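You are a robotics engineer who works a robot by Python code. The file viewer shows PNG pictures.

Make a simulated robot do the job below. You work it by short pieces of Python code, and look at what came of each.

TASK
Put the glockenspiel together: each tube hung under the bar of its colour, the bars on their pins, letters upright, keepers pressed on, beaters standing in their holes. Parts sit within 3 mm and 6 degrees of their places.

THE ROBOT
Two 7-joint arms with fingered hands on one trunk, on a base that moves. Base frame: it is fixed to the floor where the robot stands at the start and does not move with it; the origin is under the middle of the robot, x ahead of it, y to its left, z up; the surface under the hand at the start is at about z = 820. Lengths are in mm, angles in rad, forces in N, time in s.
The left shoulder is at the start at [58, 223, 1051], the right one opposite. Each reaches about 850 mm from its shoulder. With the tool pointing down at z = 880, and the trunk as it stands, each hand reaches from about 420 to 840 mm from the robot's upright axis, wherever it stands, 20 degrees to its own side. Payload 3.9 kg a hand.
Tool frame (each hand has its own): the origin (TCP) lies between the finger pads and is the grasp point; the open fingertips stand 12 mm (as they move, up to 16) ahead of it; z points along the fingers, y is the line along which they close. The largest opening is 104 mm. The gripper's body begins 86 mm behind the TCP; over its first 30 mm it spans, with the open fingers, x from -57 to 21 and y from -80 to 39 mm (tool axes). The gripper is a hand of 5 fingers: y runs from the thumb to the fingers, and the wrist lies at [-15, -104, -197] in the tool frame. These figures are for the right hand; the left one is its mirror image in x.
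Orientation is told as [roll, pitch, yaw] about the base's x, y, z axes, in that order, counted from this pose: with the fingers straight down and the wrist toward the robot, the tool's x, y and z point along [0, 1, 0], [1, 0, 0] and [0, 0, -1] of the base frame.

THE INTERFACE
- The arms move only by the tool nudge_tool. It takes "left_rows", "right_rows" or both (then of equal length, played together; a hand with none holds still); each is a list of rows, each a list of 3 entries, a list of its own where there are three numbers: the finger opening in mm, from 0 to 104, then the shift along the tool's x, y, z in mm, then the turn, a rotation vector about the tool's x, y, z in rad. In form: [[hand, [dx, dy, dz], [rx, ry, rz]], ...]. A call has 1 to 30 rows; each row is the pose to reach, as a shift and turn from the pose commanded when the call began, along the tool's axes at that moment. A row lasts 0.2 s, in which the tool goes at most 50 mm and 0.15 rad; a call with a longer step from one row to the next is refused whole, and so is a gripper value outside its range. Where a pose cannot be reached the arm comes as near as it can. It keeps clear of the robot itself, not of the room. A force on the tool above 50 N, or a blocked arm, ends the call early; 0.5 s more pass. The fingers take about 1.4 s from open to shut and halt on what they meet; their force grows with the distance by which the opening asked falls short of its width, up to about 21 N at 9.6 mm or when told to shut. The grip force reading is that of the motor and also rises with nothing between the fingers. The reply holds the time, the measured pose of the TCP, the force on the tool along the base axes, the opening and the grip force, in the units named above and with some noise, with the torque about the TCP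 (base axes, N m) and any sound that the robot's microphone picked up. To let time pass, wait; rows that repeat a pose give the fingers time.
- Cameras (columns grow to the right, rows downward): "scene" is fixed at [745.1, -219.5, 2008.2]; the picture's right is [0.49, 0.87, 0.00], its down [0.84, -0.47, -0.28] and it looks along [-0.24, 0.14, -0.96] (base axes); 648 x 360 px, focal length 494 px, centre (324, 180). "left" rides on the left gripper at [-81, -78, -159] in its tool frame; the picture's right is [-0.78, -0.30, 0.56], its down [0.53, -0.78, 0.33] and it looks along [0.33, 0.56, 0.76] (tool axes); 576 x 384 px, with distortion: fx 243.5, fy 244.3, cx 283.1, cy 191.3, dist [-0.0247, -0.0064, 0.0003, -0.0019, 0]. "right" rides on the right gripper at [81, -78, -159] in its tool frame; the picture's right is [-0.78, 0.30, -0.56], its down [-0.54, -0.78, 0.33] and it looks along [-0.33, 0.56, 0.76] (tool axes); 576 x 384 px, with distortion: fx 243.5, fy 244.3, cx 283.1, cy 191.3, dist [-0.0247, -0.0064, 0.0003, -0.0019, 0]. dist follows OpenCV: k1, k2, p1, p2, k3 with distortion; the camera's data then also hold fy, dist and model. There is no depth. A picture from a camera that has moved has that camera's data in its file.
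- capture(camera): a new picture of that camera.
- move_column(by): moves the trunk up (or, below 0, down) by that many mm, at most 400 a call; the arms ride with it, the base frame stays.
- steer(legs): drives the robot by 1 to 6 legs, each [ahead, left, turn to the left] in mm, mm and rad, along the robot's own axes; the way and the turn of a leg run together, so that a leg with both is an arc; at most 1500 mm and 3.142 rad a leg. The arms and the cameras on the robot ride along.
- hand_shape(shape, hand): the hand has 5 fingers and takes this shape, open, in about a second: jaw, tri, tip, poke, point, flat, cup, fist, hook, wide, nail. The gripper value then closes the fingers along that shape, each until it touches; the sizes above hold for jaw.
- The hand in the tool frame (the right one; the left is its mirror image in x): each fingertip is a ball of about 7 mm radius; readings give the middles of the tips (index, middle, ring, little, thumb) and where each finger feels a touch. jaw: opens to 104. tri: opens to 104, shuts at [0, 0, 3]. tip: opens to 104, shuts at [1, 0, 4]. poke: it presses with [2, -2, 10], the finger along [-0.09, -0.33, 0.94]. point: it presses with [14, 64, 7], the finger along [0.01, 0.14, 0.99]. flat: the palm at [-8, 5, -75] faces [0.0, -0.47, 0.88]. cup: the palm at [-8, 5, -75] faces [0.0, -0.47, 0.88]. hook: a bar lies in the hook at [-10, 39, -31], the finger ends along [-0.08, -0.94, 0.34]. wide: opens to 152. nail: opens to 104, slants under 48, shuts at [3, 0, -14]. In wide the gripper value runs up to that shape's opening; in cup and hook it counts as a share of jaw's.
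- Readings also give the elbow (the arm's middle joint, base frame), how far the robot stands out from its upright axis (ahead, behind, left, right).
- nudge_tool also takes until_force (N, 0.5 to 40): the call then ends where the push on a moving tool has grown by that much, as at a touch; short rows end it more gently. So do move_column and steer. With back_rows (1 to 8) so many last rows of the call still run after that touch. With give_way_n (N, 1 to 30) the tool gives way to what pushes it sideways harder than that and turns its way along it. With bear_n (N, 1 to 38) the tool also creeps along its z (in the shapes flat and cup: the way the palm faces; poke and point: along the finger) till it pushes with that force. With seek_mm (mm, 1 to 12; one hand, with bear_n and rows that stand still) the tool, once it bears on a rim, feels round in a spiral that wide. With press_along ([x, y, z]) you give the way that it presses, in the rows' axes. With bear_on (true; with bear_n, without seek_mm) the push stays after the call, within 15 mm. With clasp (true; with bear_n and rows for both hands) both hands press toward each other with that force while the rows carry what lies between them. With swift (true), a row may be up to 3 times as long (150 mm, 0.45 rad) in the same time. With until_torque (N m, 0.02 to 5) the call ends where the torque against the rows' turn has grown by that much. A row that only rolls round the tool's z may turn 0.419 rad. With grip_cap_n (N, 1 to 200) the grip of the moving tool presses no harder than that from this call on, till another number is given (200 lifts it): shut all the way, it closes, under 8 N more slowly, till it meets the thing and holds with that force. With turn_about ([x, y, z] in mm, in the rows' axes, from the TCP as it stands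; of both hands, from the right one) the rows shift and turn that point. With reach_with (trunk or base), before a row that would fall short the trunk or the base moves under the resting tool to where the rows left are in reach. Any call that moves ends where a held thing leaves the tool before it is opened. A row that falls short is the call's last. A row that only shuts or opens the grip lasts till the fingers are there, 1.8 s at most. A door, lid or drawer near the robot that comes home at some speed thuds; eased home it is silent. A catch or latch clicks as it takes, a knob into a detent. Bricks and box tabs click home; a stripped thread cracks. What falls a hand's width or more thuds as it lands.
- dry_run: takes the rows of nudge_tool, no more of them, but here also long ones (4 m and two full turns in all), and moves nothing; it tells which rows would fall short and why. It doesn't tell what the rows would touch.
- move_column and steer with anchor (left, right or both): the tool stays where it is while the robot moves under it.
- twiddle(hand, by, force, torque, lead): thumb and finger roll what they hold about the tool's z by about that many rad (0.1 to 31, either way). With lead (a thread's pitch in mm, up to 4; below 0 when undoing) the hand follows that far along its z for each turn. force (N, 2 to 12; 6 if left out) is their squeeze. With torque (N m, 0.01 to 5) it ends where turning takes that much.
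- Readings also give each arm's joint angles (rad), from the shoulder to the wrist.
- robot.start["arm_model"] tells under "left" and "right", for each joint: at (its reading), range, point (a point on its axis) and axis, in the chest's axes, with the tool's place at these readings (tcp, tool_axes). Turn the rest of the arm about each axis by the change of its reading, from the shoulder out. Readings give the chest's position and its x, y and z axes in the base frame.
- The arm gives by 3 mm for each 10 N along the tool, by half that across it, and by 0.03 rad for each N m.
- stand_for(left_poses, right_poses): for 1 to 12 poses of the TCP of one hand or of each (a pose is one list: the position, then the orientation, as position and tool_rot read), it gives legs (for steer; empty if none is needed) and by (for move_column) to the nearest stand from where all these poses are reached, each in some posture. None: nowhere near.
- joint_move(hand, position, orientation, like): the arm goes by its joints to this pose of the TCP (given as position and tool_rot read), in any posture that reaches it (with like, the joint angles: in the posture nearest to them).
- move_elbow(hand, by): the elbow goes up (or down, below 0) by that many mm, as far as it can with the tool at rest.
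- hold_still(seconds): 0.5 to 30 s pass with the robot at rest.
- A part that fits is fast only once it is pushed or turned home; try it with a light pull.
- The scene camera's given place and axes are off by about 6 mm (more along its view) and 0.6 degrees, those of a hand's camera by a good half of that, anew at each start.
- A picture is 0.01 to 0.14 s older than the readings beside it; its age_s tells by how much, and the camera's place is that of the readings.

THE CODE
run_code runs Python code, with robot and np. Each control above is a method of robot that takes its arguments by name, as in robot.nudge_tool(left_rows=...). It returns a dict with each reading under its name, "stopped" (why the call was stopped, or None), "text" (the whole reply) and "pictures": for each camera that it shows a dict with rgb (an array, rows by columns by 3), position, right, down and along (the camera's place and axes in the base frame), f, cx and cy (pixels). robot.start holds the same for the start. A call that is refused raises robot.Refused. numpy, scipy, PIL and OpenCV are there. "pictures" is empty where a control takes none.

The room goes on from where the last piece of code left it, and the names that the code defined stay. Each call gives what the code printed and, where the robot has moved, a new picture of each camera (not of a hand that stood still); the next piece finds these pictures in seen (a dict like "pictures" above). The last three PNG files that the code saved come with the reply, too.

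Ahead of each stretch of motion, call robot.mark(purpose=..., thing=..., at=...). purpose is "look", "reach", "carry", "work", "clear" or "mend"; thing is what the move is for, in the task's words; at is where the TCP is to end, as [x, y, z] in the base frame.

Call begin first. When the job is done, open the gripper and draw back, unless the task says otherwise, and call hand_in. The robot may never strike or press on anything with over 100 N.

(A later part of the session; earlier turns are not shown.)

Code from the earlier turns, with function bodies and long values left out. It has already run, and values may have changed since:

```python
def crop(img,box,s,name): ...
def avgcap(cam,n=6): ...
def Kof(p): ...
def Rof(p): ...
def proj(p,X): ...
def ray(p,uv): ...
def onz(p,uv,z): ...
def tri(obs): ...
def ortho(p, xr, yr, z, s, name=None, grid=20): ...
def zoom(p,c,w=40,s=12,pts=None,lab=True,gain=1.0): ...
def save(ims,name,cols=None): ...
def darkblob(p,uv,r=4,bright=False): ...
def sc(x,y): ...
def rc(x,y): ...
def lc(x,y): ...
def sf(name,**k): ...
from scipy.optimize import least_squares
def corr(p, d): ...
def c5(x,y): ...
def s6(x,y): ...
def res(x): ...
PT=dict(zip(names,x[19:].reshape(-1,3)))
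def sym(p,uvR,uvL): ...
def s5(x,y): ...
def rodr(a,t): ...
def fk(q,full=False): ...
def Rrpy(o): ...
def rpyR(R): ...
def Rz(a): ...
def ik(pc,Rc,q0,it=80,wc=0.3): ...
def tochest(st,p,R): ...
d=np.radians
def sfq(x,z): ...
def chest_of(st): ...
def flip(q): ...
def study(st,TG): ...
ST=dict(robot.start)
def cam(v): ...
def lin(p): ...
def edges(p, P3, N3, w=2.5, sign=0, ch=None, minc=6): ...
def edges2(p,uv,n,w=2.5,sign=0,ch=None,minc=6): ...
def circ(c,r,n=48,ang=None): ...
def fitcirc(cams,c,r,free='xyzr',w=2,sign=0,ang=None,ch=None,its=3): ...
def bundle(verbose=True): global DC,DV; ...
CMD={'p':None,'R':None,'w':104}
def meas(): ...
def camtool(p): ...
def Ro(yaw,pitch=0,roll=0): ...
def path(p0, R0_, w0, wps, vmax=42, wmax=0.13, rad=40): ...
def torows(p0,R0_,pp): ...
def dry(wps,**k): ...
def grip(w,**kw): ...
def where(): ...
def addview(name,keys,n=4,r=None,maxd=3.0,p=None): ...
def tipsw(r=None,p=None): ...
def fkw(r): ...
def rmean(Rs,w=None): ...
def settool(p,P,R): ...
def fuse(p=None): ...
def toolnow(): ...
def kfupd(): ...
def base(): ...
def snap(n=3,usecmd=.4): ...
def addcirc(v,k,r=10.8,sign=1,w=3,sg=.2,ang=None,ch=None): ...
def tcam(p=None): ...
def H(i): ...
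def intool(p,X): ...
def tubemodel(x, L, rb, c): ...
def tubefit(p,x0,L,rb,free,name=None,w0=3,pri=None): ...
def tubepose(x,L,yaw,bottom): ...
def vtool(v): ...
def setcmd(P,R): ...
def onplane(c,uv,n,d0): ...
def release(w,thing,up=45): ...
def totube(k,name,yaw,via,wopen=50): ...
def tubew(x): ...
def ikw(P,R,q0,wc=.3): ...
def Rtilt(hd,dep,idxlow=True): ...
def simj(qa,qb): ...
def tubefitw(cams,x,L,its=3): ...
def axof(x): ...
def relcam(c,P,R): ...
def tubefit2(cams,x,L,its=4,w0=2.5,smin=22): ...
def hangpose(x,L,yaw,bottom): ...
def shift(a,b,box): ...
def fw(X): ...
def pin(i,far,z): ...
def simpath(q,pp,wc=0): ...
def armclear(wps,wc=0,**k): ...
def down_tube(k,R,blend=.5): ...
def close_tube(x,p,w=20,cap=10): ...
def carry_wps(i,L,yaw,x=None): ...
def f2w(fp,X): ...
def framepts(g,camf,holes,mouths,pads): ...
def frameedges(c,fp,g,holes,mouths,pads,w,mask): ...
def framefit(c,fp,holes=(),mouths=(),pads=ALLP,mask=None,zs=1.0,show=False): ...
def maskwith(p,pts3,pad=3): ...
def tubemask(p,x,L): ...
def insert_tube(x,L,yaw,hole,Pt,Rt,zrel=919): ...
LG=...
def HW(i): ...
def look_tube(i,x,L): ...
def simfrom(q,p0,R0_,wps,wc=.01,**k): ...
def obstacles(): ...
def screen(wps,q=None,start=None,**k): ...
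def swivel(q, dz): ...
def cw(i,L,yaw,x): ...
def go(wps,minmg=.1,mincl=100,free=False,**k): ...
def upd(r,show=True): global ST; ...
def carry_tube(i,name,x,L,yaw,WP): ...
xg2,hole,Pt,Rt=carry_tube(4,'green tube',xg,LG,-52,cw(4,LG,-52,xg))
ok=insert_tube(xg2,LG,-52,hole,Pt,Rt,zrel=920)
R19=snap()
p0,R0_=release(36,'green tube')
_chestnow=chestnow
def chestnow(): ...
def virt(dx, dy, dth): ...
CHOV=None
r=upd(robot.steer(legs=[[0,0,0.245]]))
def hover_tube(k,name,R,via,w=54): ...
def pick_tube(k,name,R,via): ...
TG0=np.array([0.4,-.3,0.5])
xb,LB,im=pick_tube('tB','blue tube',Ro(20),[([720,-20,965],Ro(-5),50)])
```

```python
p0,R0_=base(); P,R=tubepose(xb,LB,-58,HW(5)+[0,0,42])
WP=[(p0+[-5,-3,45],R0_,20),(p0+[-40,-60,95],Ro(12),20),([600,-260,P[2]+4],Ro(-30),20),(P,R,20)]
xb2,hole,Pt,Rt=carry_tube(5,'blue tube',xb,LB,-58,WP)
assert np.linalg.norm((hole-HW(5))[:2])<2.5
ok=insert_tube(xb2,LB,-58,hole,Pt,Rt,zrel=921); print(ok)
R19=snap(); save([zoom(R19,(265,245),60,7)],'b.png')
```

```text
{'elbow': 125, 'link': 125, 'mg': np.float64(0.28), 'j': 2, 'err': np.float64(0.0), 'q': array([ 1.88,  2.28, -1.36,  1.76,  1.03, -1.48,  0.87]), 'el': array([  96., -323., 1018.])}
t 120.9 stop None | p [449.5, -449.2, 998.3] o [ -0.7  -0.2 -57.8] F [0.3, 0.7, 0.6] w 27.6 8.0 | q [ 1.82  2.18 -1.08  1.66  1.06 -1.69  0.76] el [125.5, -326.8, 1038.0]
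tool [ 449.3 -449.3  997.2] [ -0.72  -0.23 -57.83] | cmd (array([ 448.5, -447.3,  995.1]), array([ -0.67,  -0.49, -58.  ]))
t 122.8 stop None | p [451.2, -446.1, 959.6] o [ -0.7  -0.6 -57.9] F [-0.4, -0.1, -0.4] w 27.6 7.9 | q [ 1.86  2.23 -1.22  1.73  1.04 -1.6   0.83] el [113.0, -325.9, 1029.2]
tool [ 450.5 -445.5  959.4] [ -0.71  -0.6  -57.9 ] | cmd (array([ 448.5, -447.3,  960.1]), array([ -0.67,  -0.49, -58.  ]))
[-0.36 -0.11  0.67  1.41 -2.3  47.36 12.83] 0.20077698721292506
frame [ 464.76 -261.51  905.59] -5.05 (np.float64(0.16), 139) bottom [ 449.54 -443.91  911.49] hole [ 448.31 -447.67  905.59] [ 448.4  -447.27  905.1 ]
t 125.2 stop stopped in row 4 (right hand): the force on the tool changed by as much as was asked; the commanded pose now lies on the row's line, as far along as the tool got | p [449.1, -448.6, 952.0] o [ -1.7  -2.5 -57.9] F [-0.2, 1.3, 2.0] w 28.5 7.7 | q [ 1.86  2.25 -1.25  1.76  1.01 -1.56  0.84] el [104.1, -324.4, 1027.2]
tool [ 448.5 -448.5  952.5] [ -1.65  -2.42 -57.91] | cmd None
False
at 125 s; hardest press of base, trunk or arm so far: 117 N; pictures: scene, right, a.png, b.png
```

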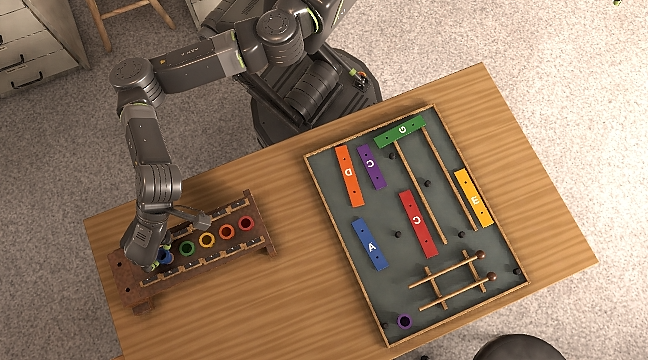

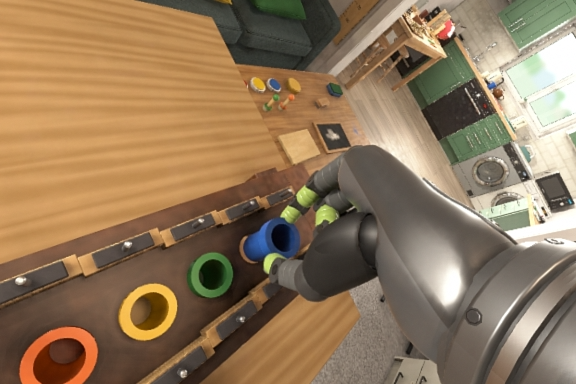

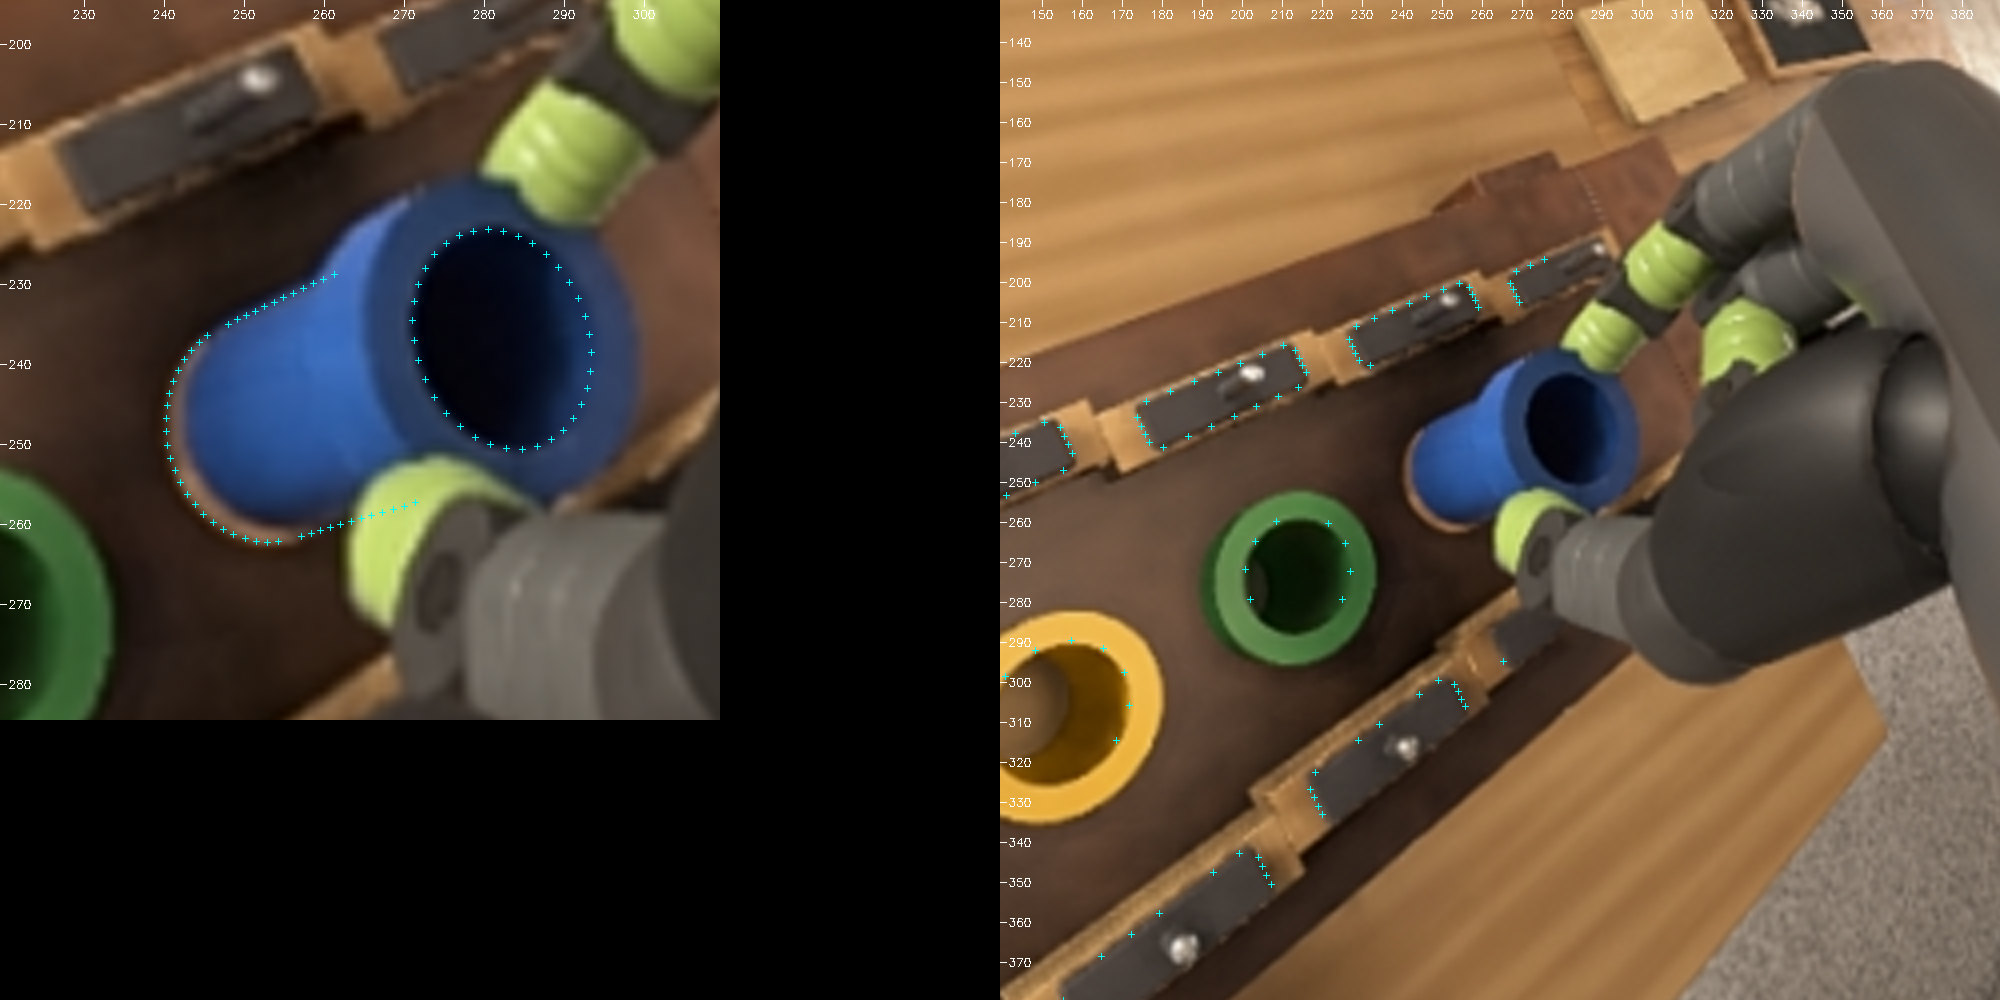

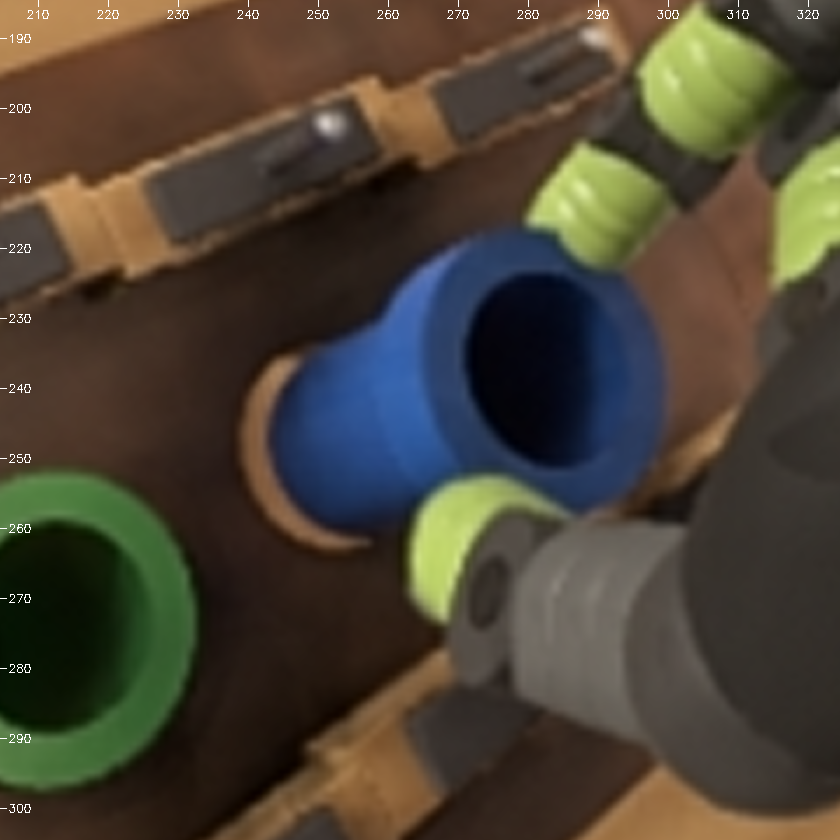

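```python
TCH=np.array([.8,0,-.6])
def tubefit(p,x0,L,rb,free,w0=3.5):
    c=tcam(p); x=np.r_[x0[:5],L,rb].astype(float)
    for it in range(4):
        P,Tn,Nn=tubemodel(x[:5],x[5],x[6],c); uv=proj(c,P); t=proj(c,P+.1*Tn)-uv; t/=np.linalg.norm(t,axis=1,keepdims=True); n=np.c_[t[:,1],-t[:,0]]
        n*=np.sign(((proj(c,P+.1*Nn)-uv)*n).sum(1))[:,None]; w=w0 if it==0 else 1.5
        e,n,ok=edges2(c,uv,n,w,1,TCH,4); e1,_,ok1=edges2(c,uv[:36],n[:36],w,1,None,4); e[:36]=e1; ok[:36]=ok1
        ok&=~((uv[:,0]>261)&(uv[:,1]>251.5))
        def f(y):
            z=x.copy(); z[free]=y; return ((proj(c,tubemodel(z[:5],z[5],z[6],c)[0])-e)*n).sum(1)[ok]
        s=least_squares(f,x[free],loss='soft_l1',f_scale=.15); x[free]=s.x
    return x,np.median(abs(s.fun)),zoom(p,(265,240),45,8,pts=proj(c,tubemodel(x[:5],x[5],x[6],c)[0]))
xb2,hole,Pt,Rt=look_tube(5,np.r_[xb[:3],-.5,.5],LB)
```

```text
[-7.500e-01 -2.500e-01  6.700e-01 -6.500e-01 -3.000e-02  4.736e+01
  1.283e+01] 0.1552422196792361
frame [ 465.08 -261.43  905.12] -5.14 (np.float64(0.15), 148) bottom [ 447.03 -451.45  904.57] hole [ 448.35 -447.56  905.12] [ 448.4  -447.27  905.1 ]
at 125 s; hardest press of base, trunk or arm so far: 117 N; pictures: a.png
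```

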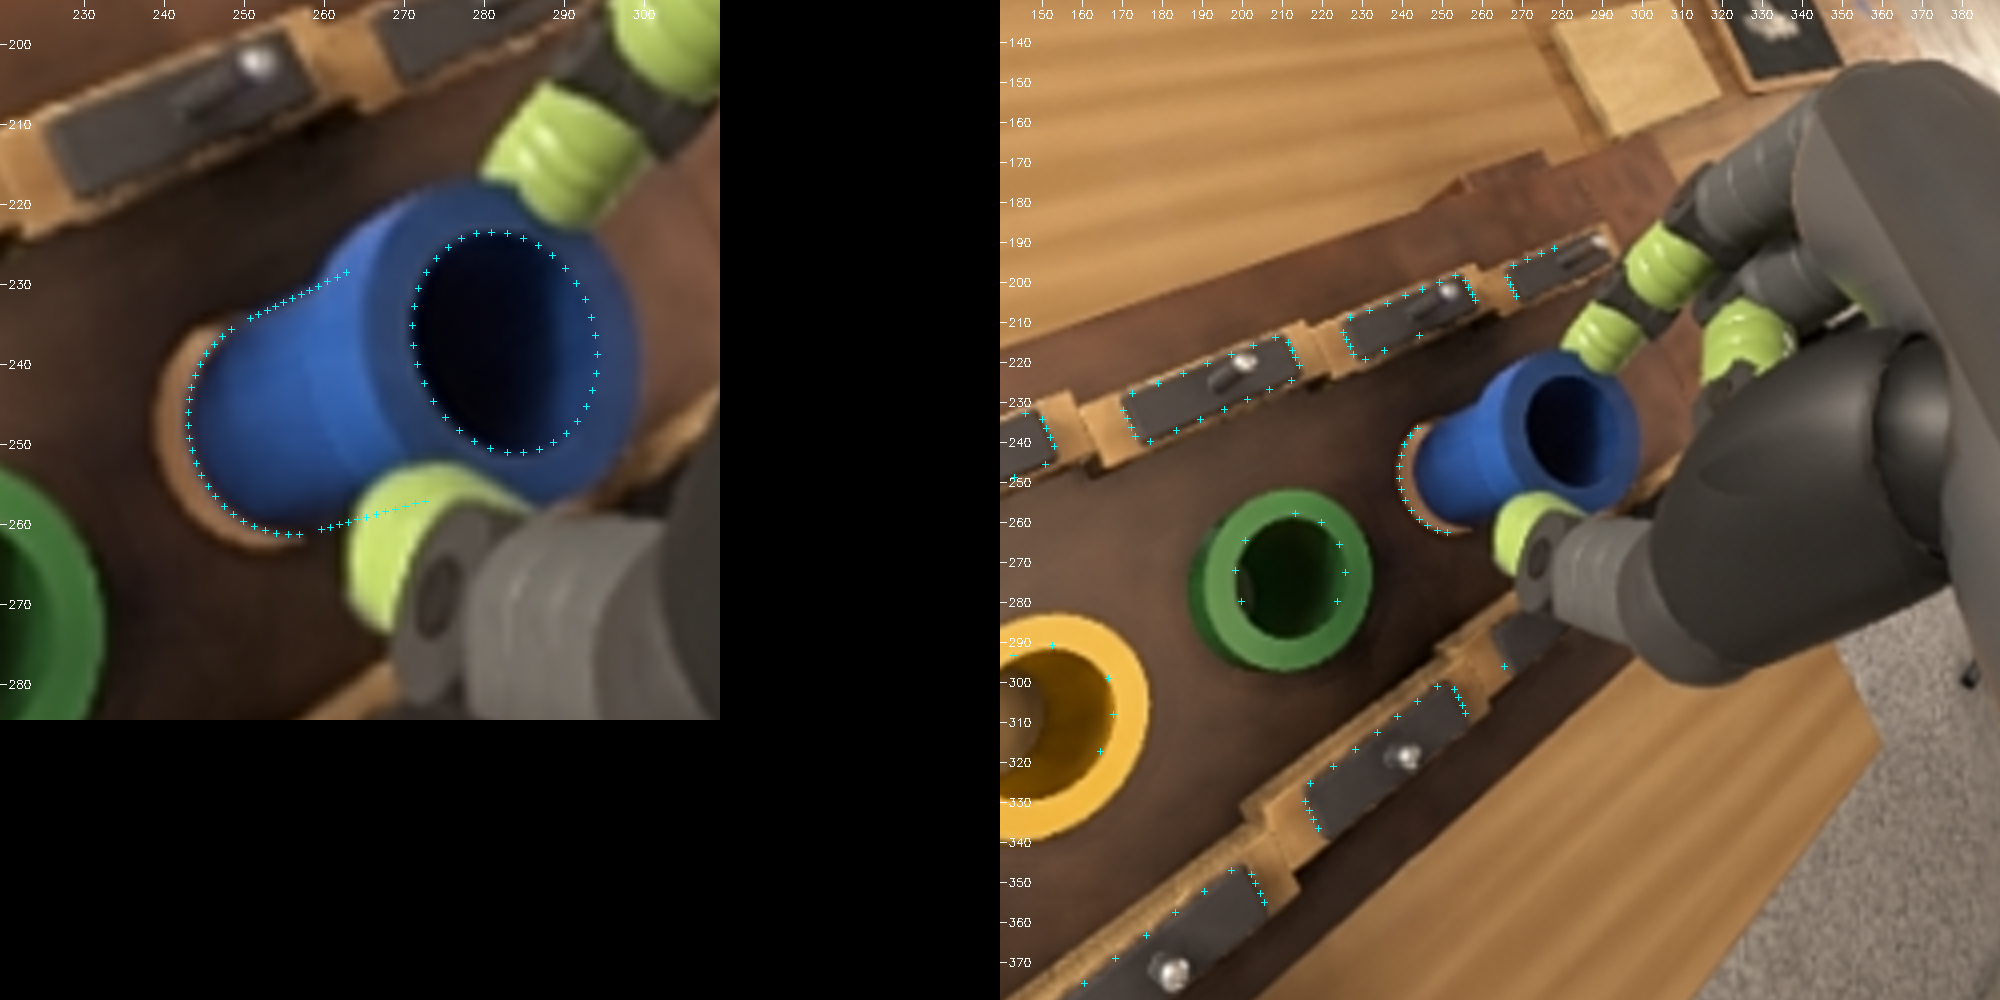

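```python
ok=insert_tube(xb2,LB,-58,hole,Pt,Rt,zrel=921); print(ok)
R19=snap(); save([zoom(R19,(265,245),60,7)],'b.png')
```

```text
t 127.5 stop stopped in row 4 (right hand): the force on the tool changed by as much as was asked; the commanded pose now lies on the row's line, as far along as the tool got | p [451.2, -446.5, 952.5] o [  0.9  -0.5 -57.9] F [0.2, 0.0, -0.4] w 28.7 8.0 | q [ 1.87  2.25 -1.24  1.73  1.06 -1.56  0.83] el [104.8, -324.9, 1024.1]
tool [ 449.9 -446.2  951.9] [  0.88  -0.49 -57.98] | cmd None
False
at 128 s; hardest press of base, trunk or arm so far: 117 N; pictures: scene, b.png
```

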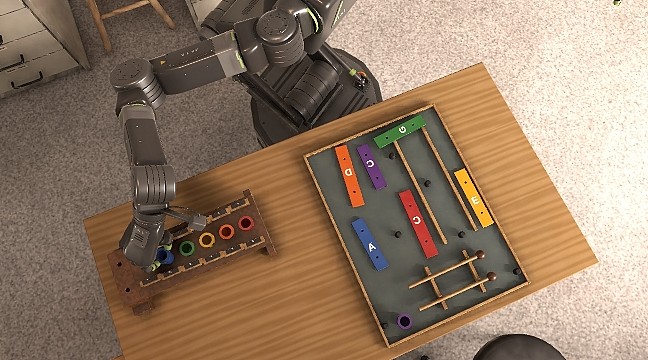

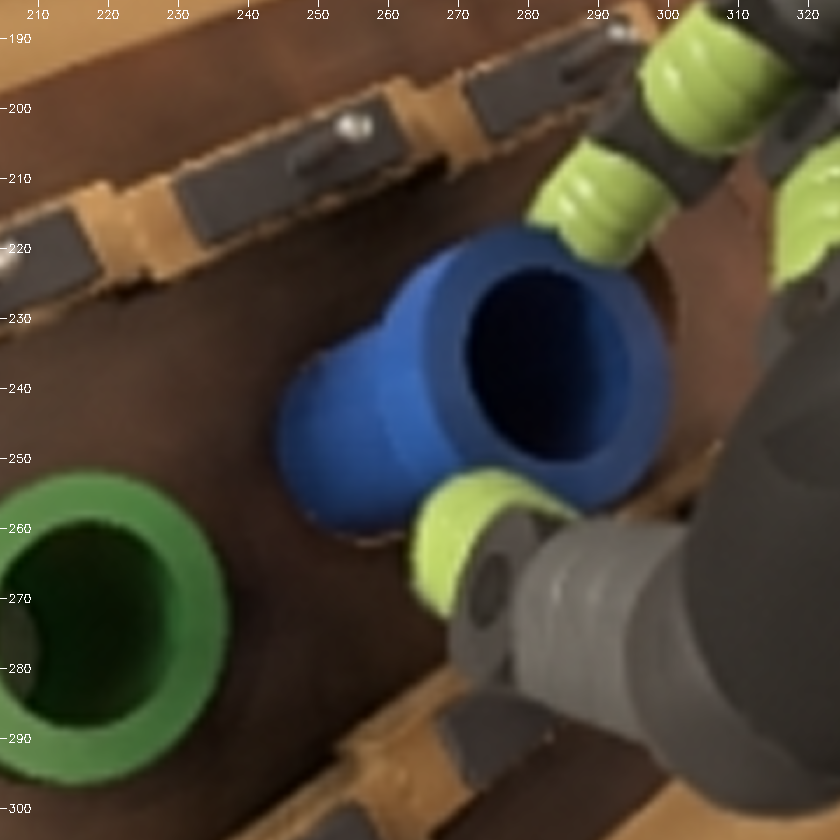

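```python
xb2,hole,Pt,Rt=look_tube(5,xb2,LB)
def reinsert(x,L,hole,Pt,Rt,zrel):
    bot=Pt+Rt@(x[:3]+[x[3],x[4],L]); setcmd(Pt,Rt); P=Pt+np.r_[(hole-bot)[:2],1.5]; print('shift',(P-Pt).round(2))
    go([(P,Rt,20)],hold=1,show=False)
    r=go([(P-[0,0,14],Rt,20)],vmax=3,until_force=3.0)
    if r['stopped']: where(); return False
    r=go([(np.r_[P[:2],zrel],Rt,20)],vmax=6,until_force=3.0); where(); return True
ok=reinsert(xb2,LB,hole,Pt,Rt,921); print(ok)
R19=snap(); save([zoom(R19,(265,245),60,7)],'b.png')
```

```text
[-0.73  0.29  0.67 -1.48 -0.09 47.36 12.83] 0.16328508847536685
frame [ 465.04 -260.84  905.56] -5.11 (np.float64(0.15), 130) bottom [ 448.99 -447.48  903.82] hole [ 448.39 -446.97  905.56] [ 448.4  -447.27  905.1 ]
shift [-0.6   0.51  1.5 ]
t 129.3 stop stopped in row 3 (right hand): the force on the tool changed by as much as was asked; the commanded pose now lies on the row's line, as far along as the tool got | p [449.1, -446.2, 952.1] o [  0.9  -0.5 -57.9] F [0.5, -0.6, -0.4] w 28.2 8.0 | q [ 1.87  2.25 -1.24  1.74  1.06 -1.56  0.84] el [101.1, -326.3, 1026.5]
tool [ 449.2 -446.3  952. ] [  0.93  -0.48 -57.92] | cmd None
False
at 129 s; hardest press of base, trunk or arm so far: 117 N; pictures: scene, a.png, b.png
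```

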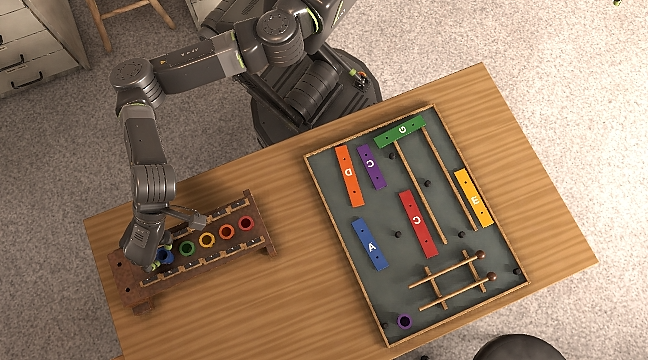

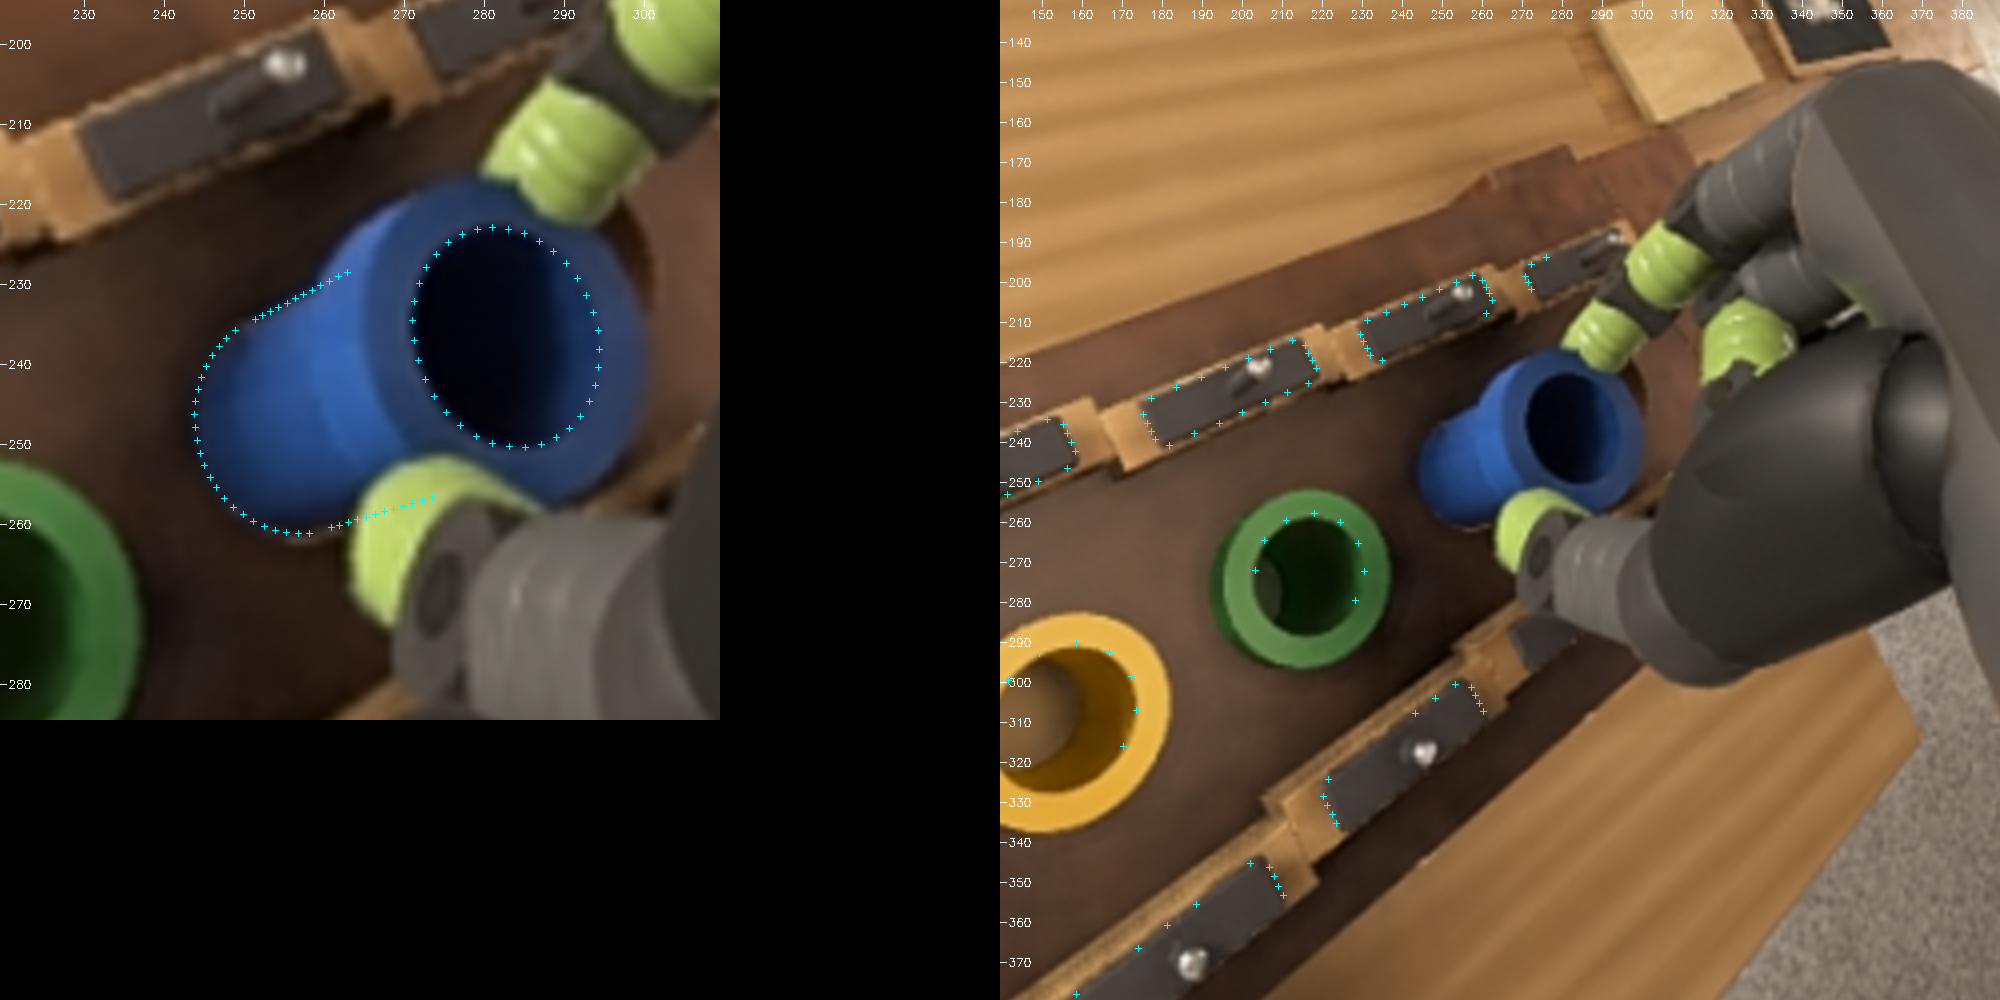

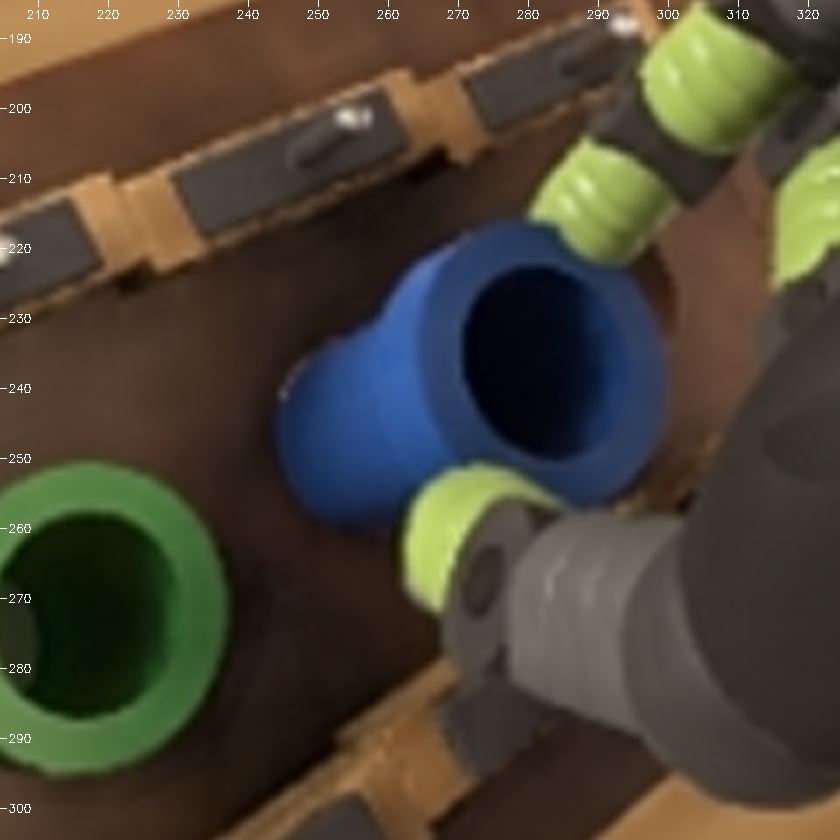

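```python
xb2,hole,Pt,Rt=look_tube(5,xb2,LB); print('top',Pt+Rt@xb2[:3],ST['right_fingertips'],ST['right_touch'])
p=snap(6); save([zoom(p,(254,247),20,22,gain=1.8)],'b.png')
```

```text
[-0.23  0.38  0.67 -2.47  0.32 47.36 12.83] 0.12834302257254973
frame [ 464.99 -261.44  905.93] -5.07 (np.float64(0.13), 131) bottom [ 448.13 -448.3   903.91] hole [ 448.48 -447.58  905.93] [ 448.4  -447.27  905.1 ]
top [ 449.19290308 -446.78581025  951.30087259] [[0.1, 20.0, 4.0], [-7.4, -2.8, -59.0], [-24.7, -4.1, -64.5], [-37.5, -5.0, -69.9], [1.2, -20.7, 2.9]] [[0.5, 15.4, 3.9], None, None, None, [0.4, -16.0, 3.1]]
at 129 s; hardest press of base, trunk or arm so far: 117 N; pictures: a.png, b.png
```

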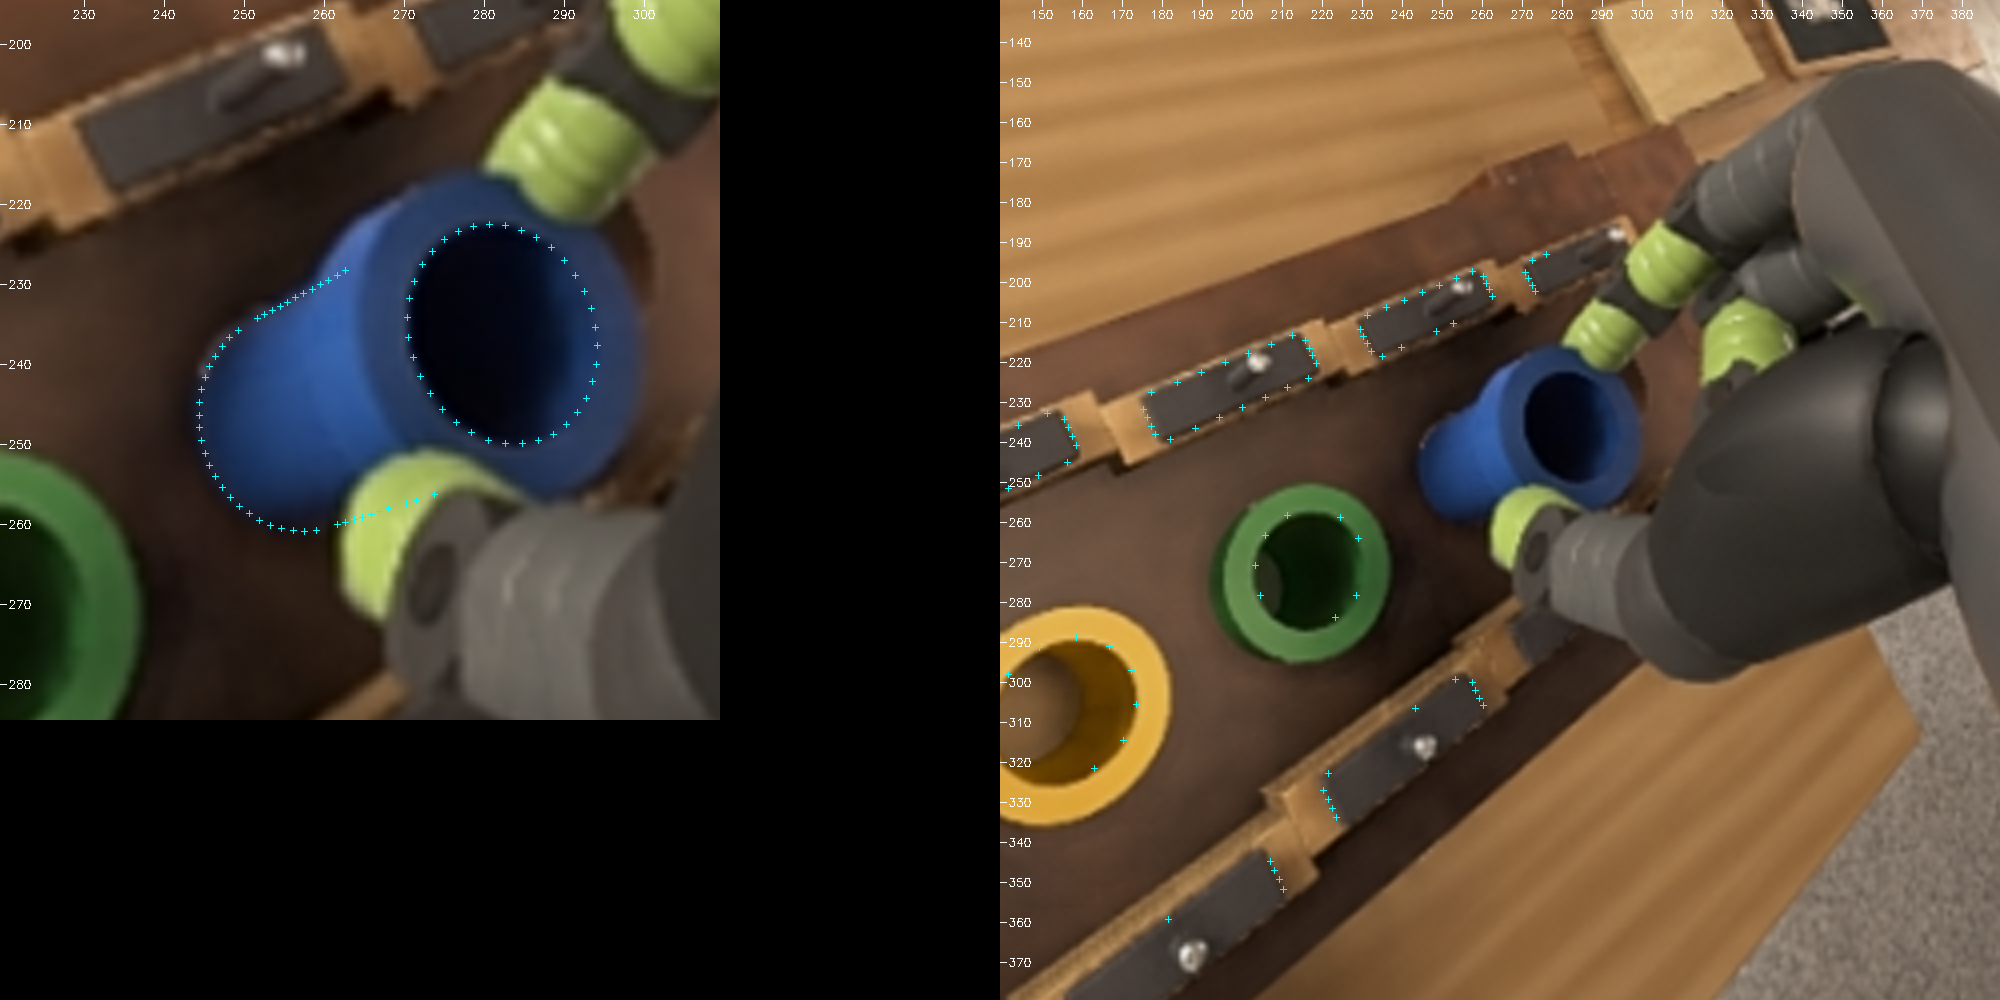

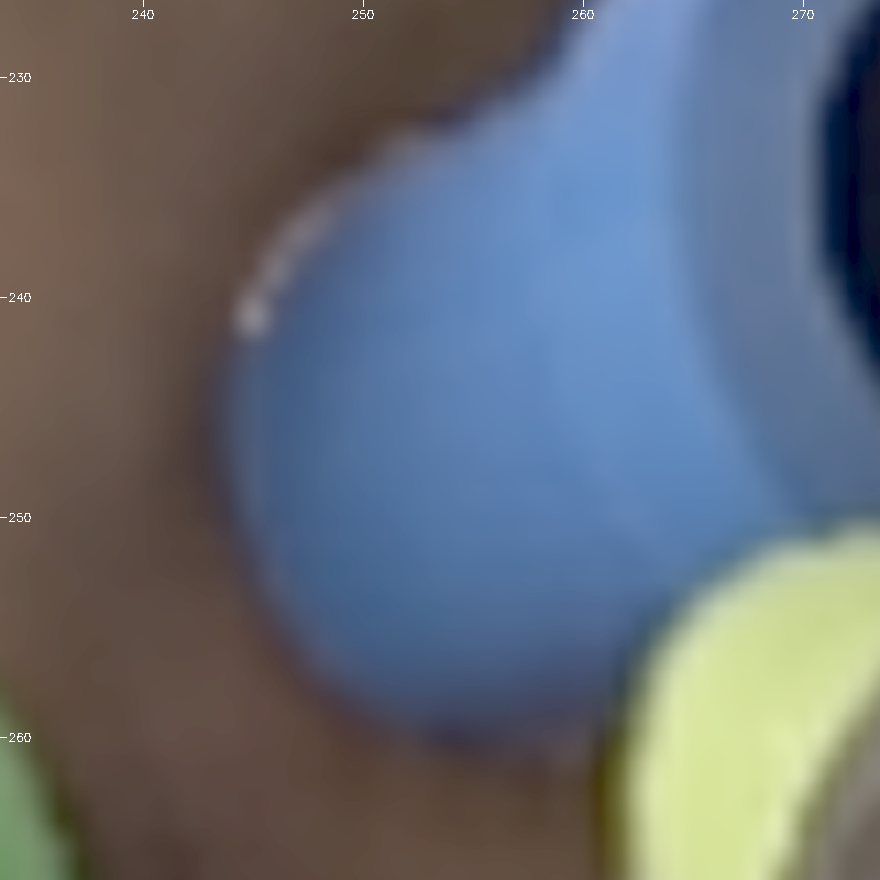

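```python
setcmd(Pt,Rt)
P,R=tubepose(xb2,LB,-58,np.r_[hole[:2]+[0.0,-0.1],hole[2]+.8]); print(P-Pt)
go([(P,R,20)],hold=1,show=False)
x_,h_,Pt,Rt=look_tube(5,xb2,LB)
bot=Pt+Rt@(x_[:3]+[x_[3],x_[4],LB]); dxy=(h_-bot)[:2]; print(dxy)
p0,R0_=CMD['p'],CMD['R']; setcmd(p0,R0_)
r=go([(p0+np.r_[dxy*.8,0],R0_,20),(p0+np.r_[dxy*.8,-14],R0_,20)],vmax=2.5,rad=0,until_force=5.0); where()
ok=not r['stopped']
if ok: r=go([(np.r_[CMD['p'][:2],921],R0_,20)],vmax=6,until_force=3.0); where()
R19=snap(); save([zoom(R19,(265,245),60,7)],'b.png')
```

```text
[-0.73048671 -0.91815218  2.80254803]
[-0.25  0.34  0.67  0.06  0.15 47.36 12.83] 0.16466442783280977
frame [ 464.9  -261.6   905.68] -5.05 (np.float64(0.16), 138) bottom [ 449.79 -446.59  906.1 ] hole [ 448.44 -447.75  905.68] [ 448.4  -447.27  905.1 ]
[-1.34849823 -1.16181992]
t 131.5 stop None | p [448.3, -448.7, 939.9] o [  2.6   0.5 -57.9] F [0.3, -0.4, -0.5] w 28.3 7.8 | q [ 1.89  2.27 -1.27  1.73  1.08 -1.53  0.83] el [97.9, -323.6, 1019.0]
tool [ 447.3 -448.8  940.8] [  2.64   0.45 -57.95] | cmd (array([ 447.2, -448.3,  940.6]), array([  2.9 ,   0.41, -57.98]))
t 132.9 stop None | p [446.7, -447.0, 921.0] o [  2.6   0.6 -58. ] F [0.4, 0.3, -0.5] w 28.4 7.8 | q [ 1.91  2.29 -1.34  1.75  1.06 -1.48  0.85] el [94.9, -324.8, 1014.6]
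tool [ 446.9 -448.3  920.3] [  2.68   0.53 -58.  ] | cmd (array([ 447.2, -448.3,  921. ]), array([  2.9 ,   0.41, -57.98]))
at 133 s; hardest press of base, trunk or arm so far: 117 N; pictures: scene, right, a.png, b.png
```

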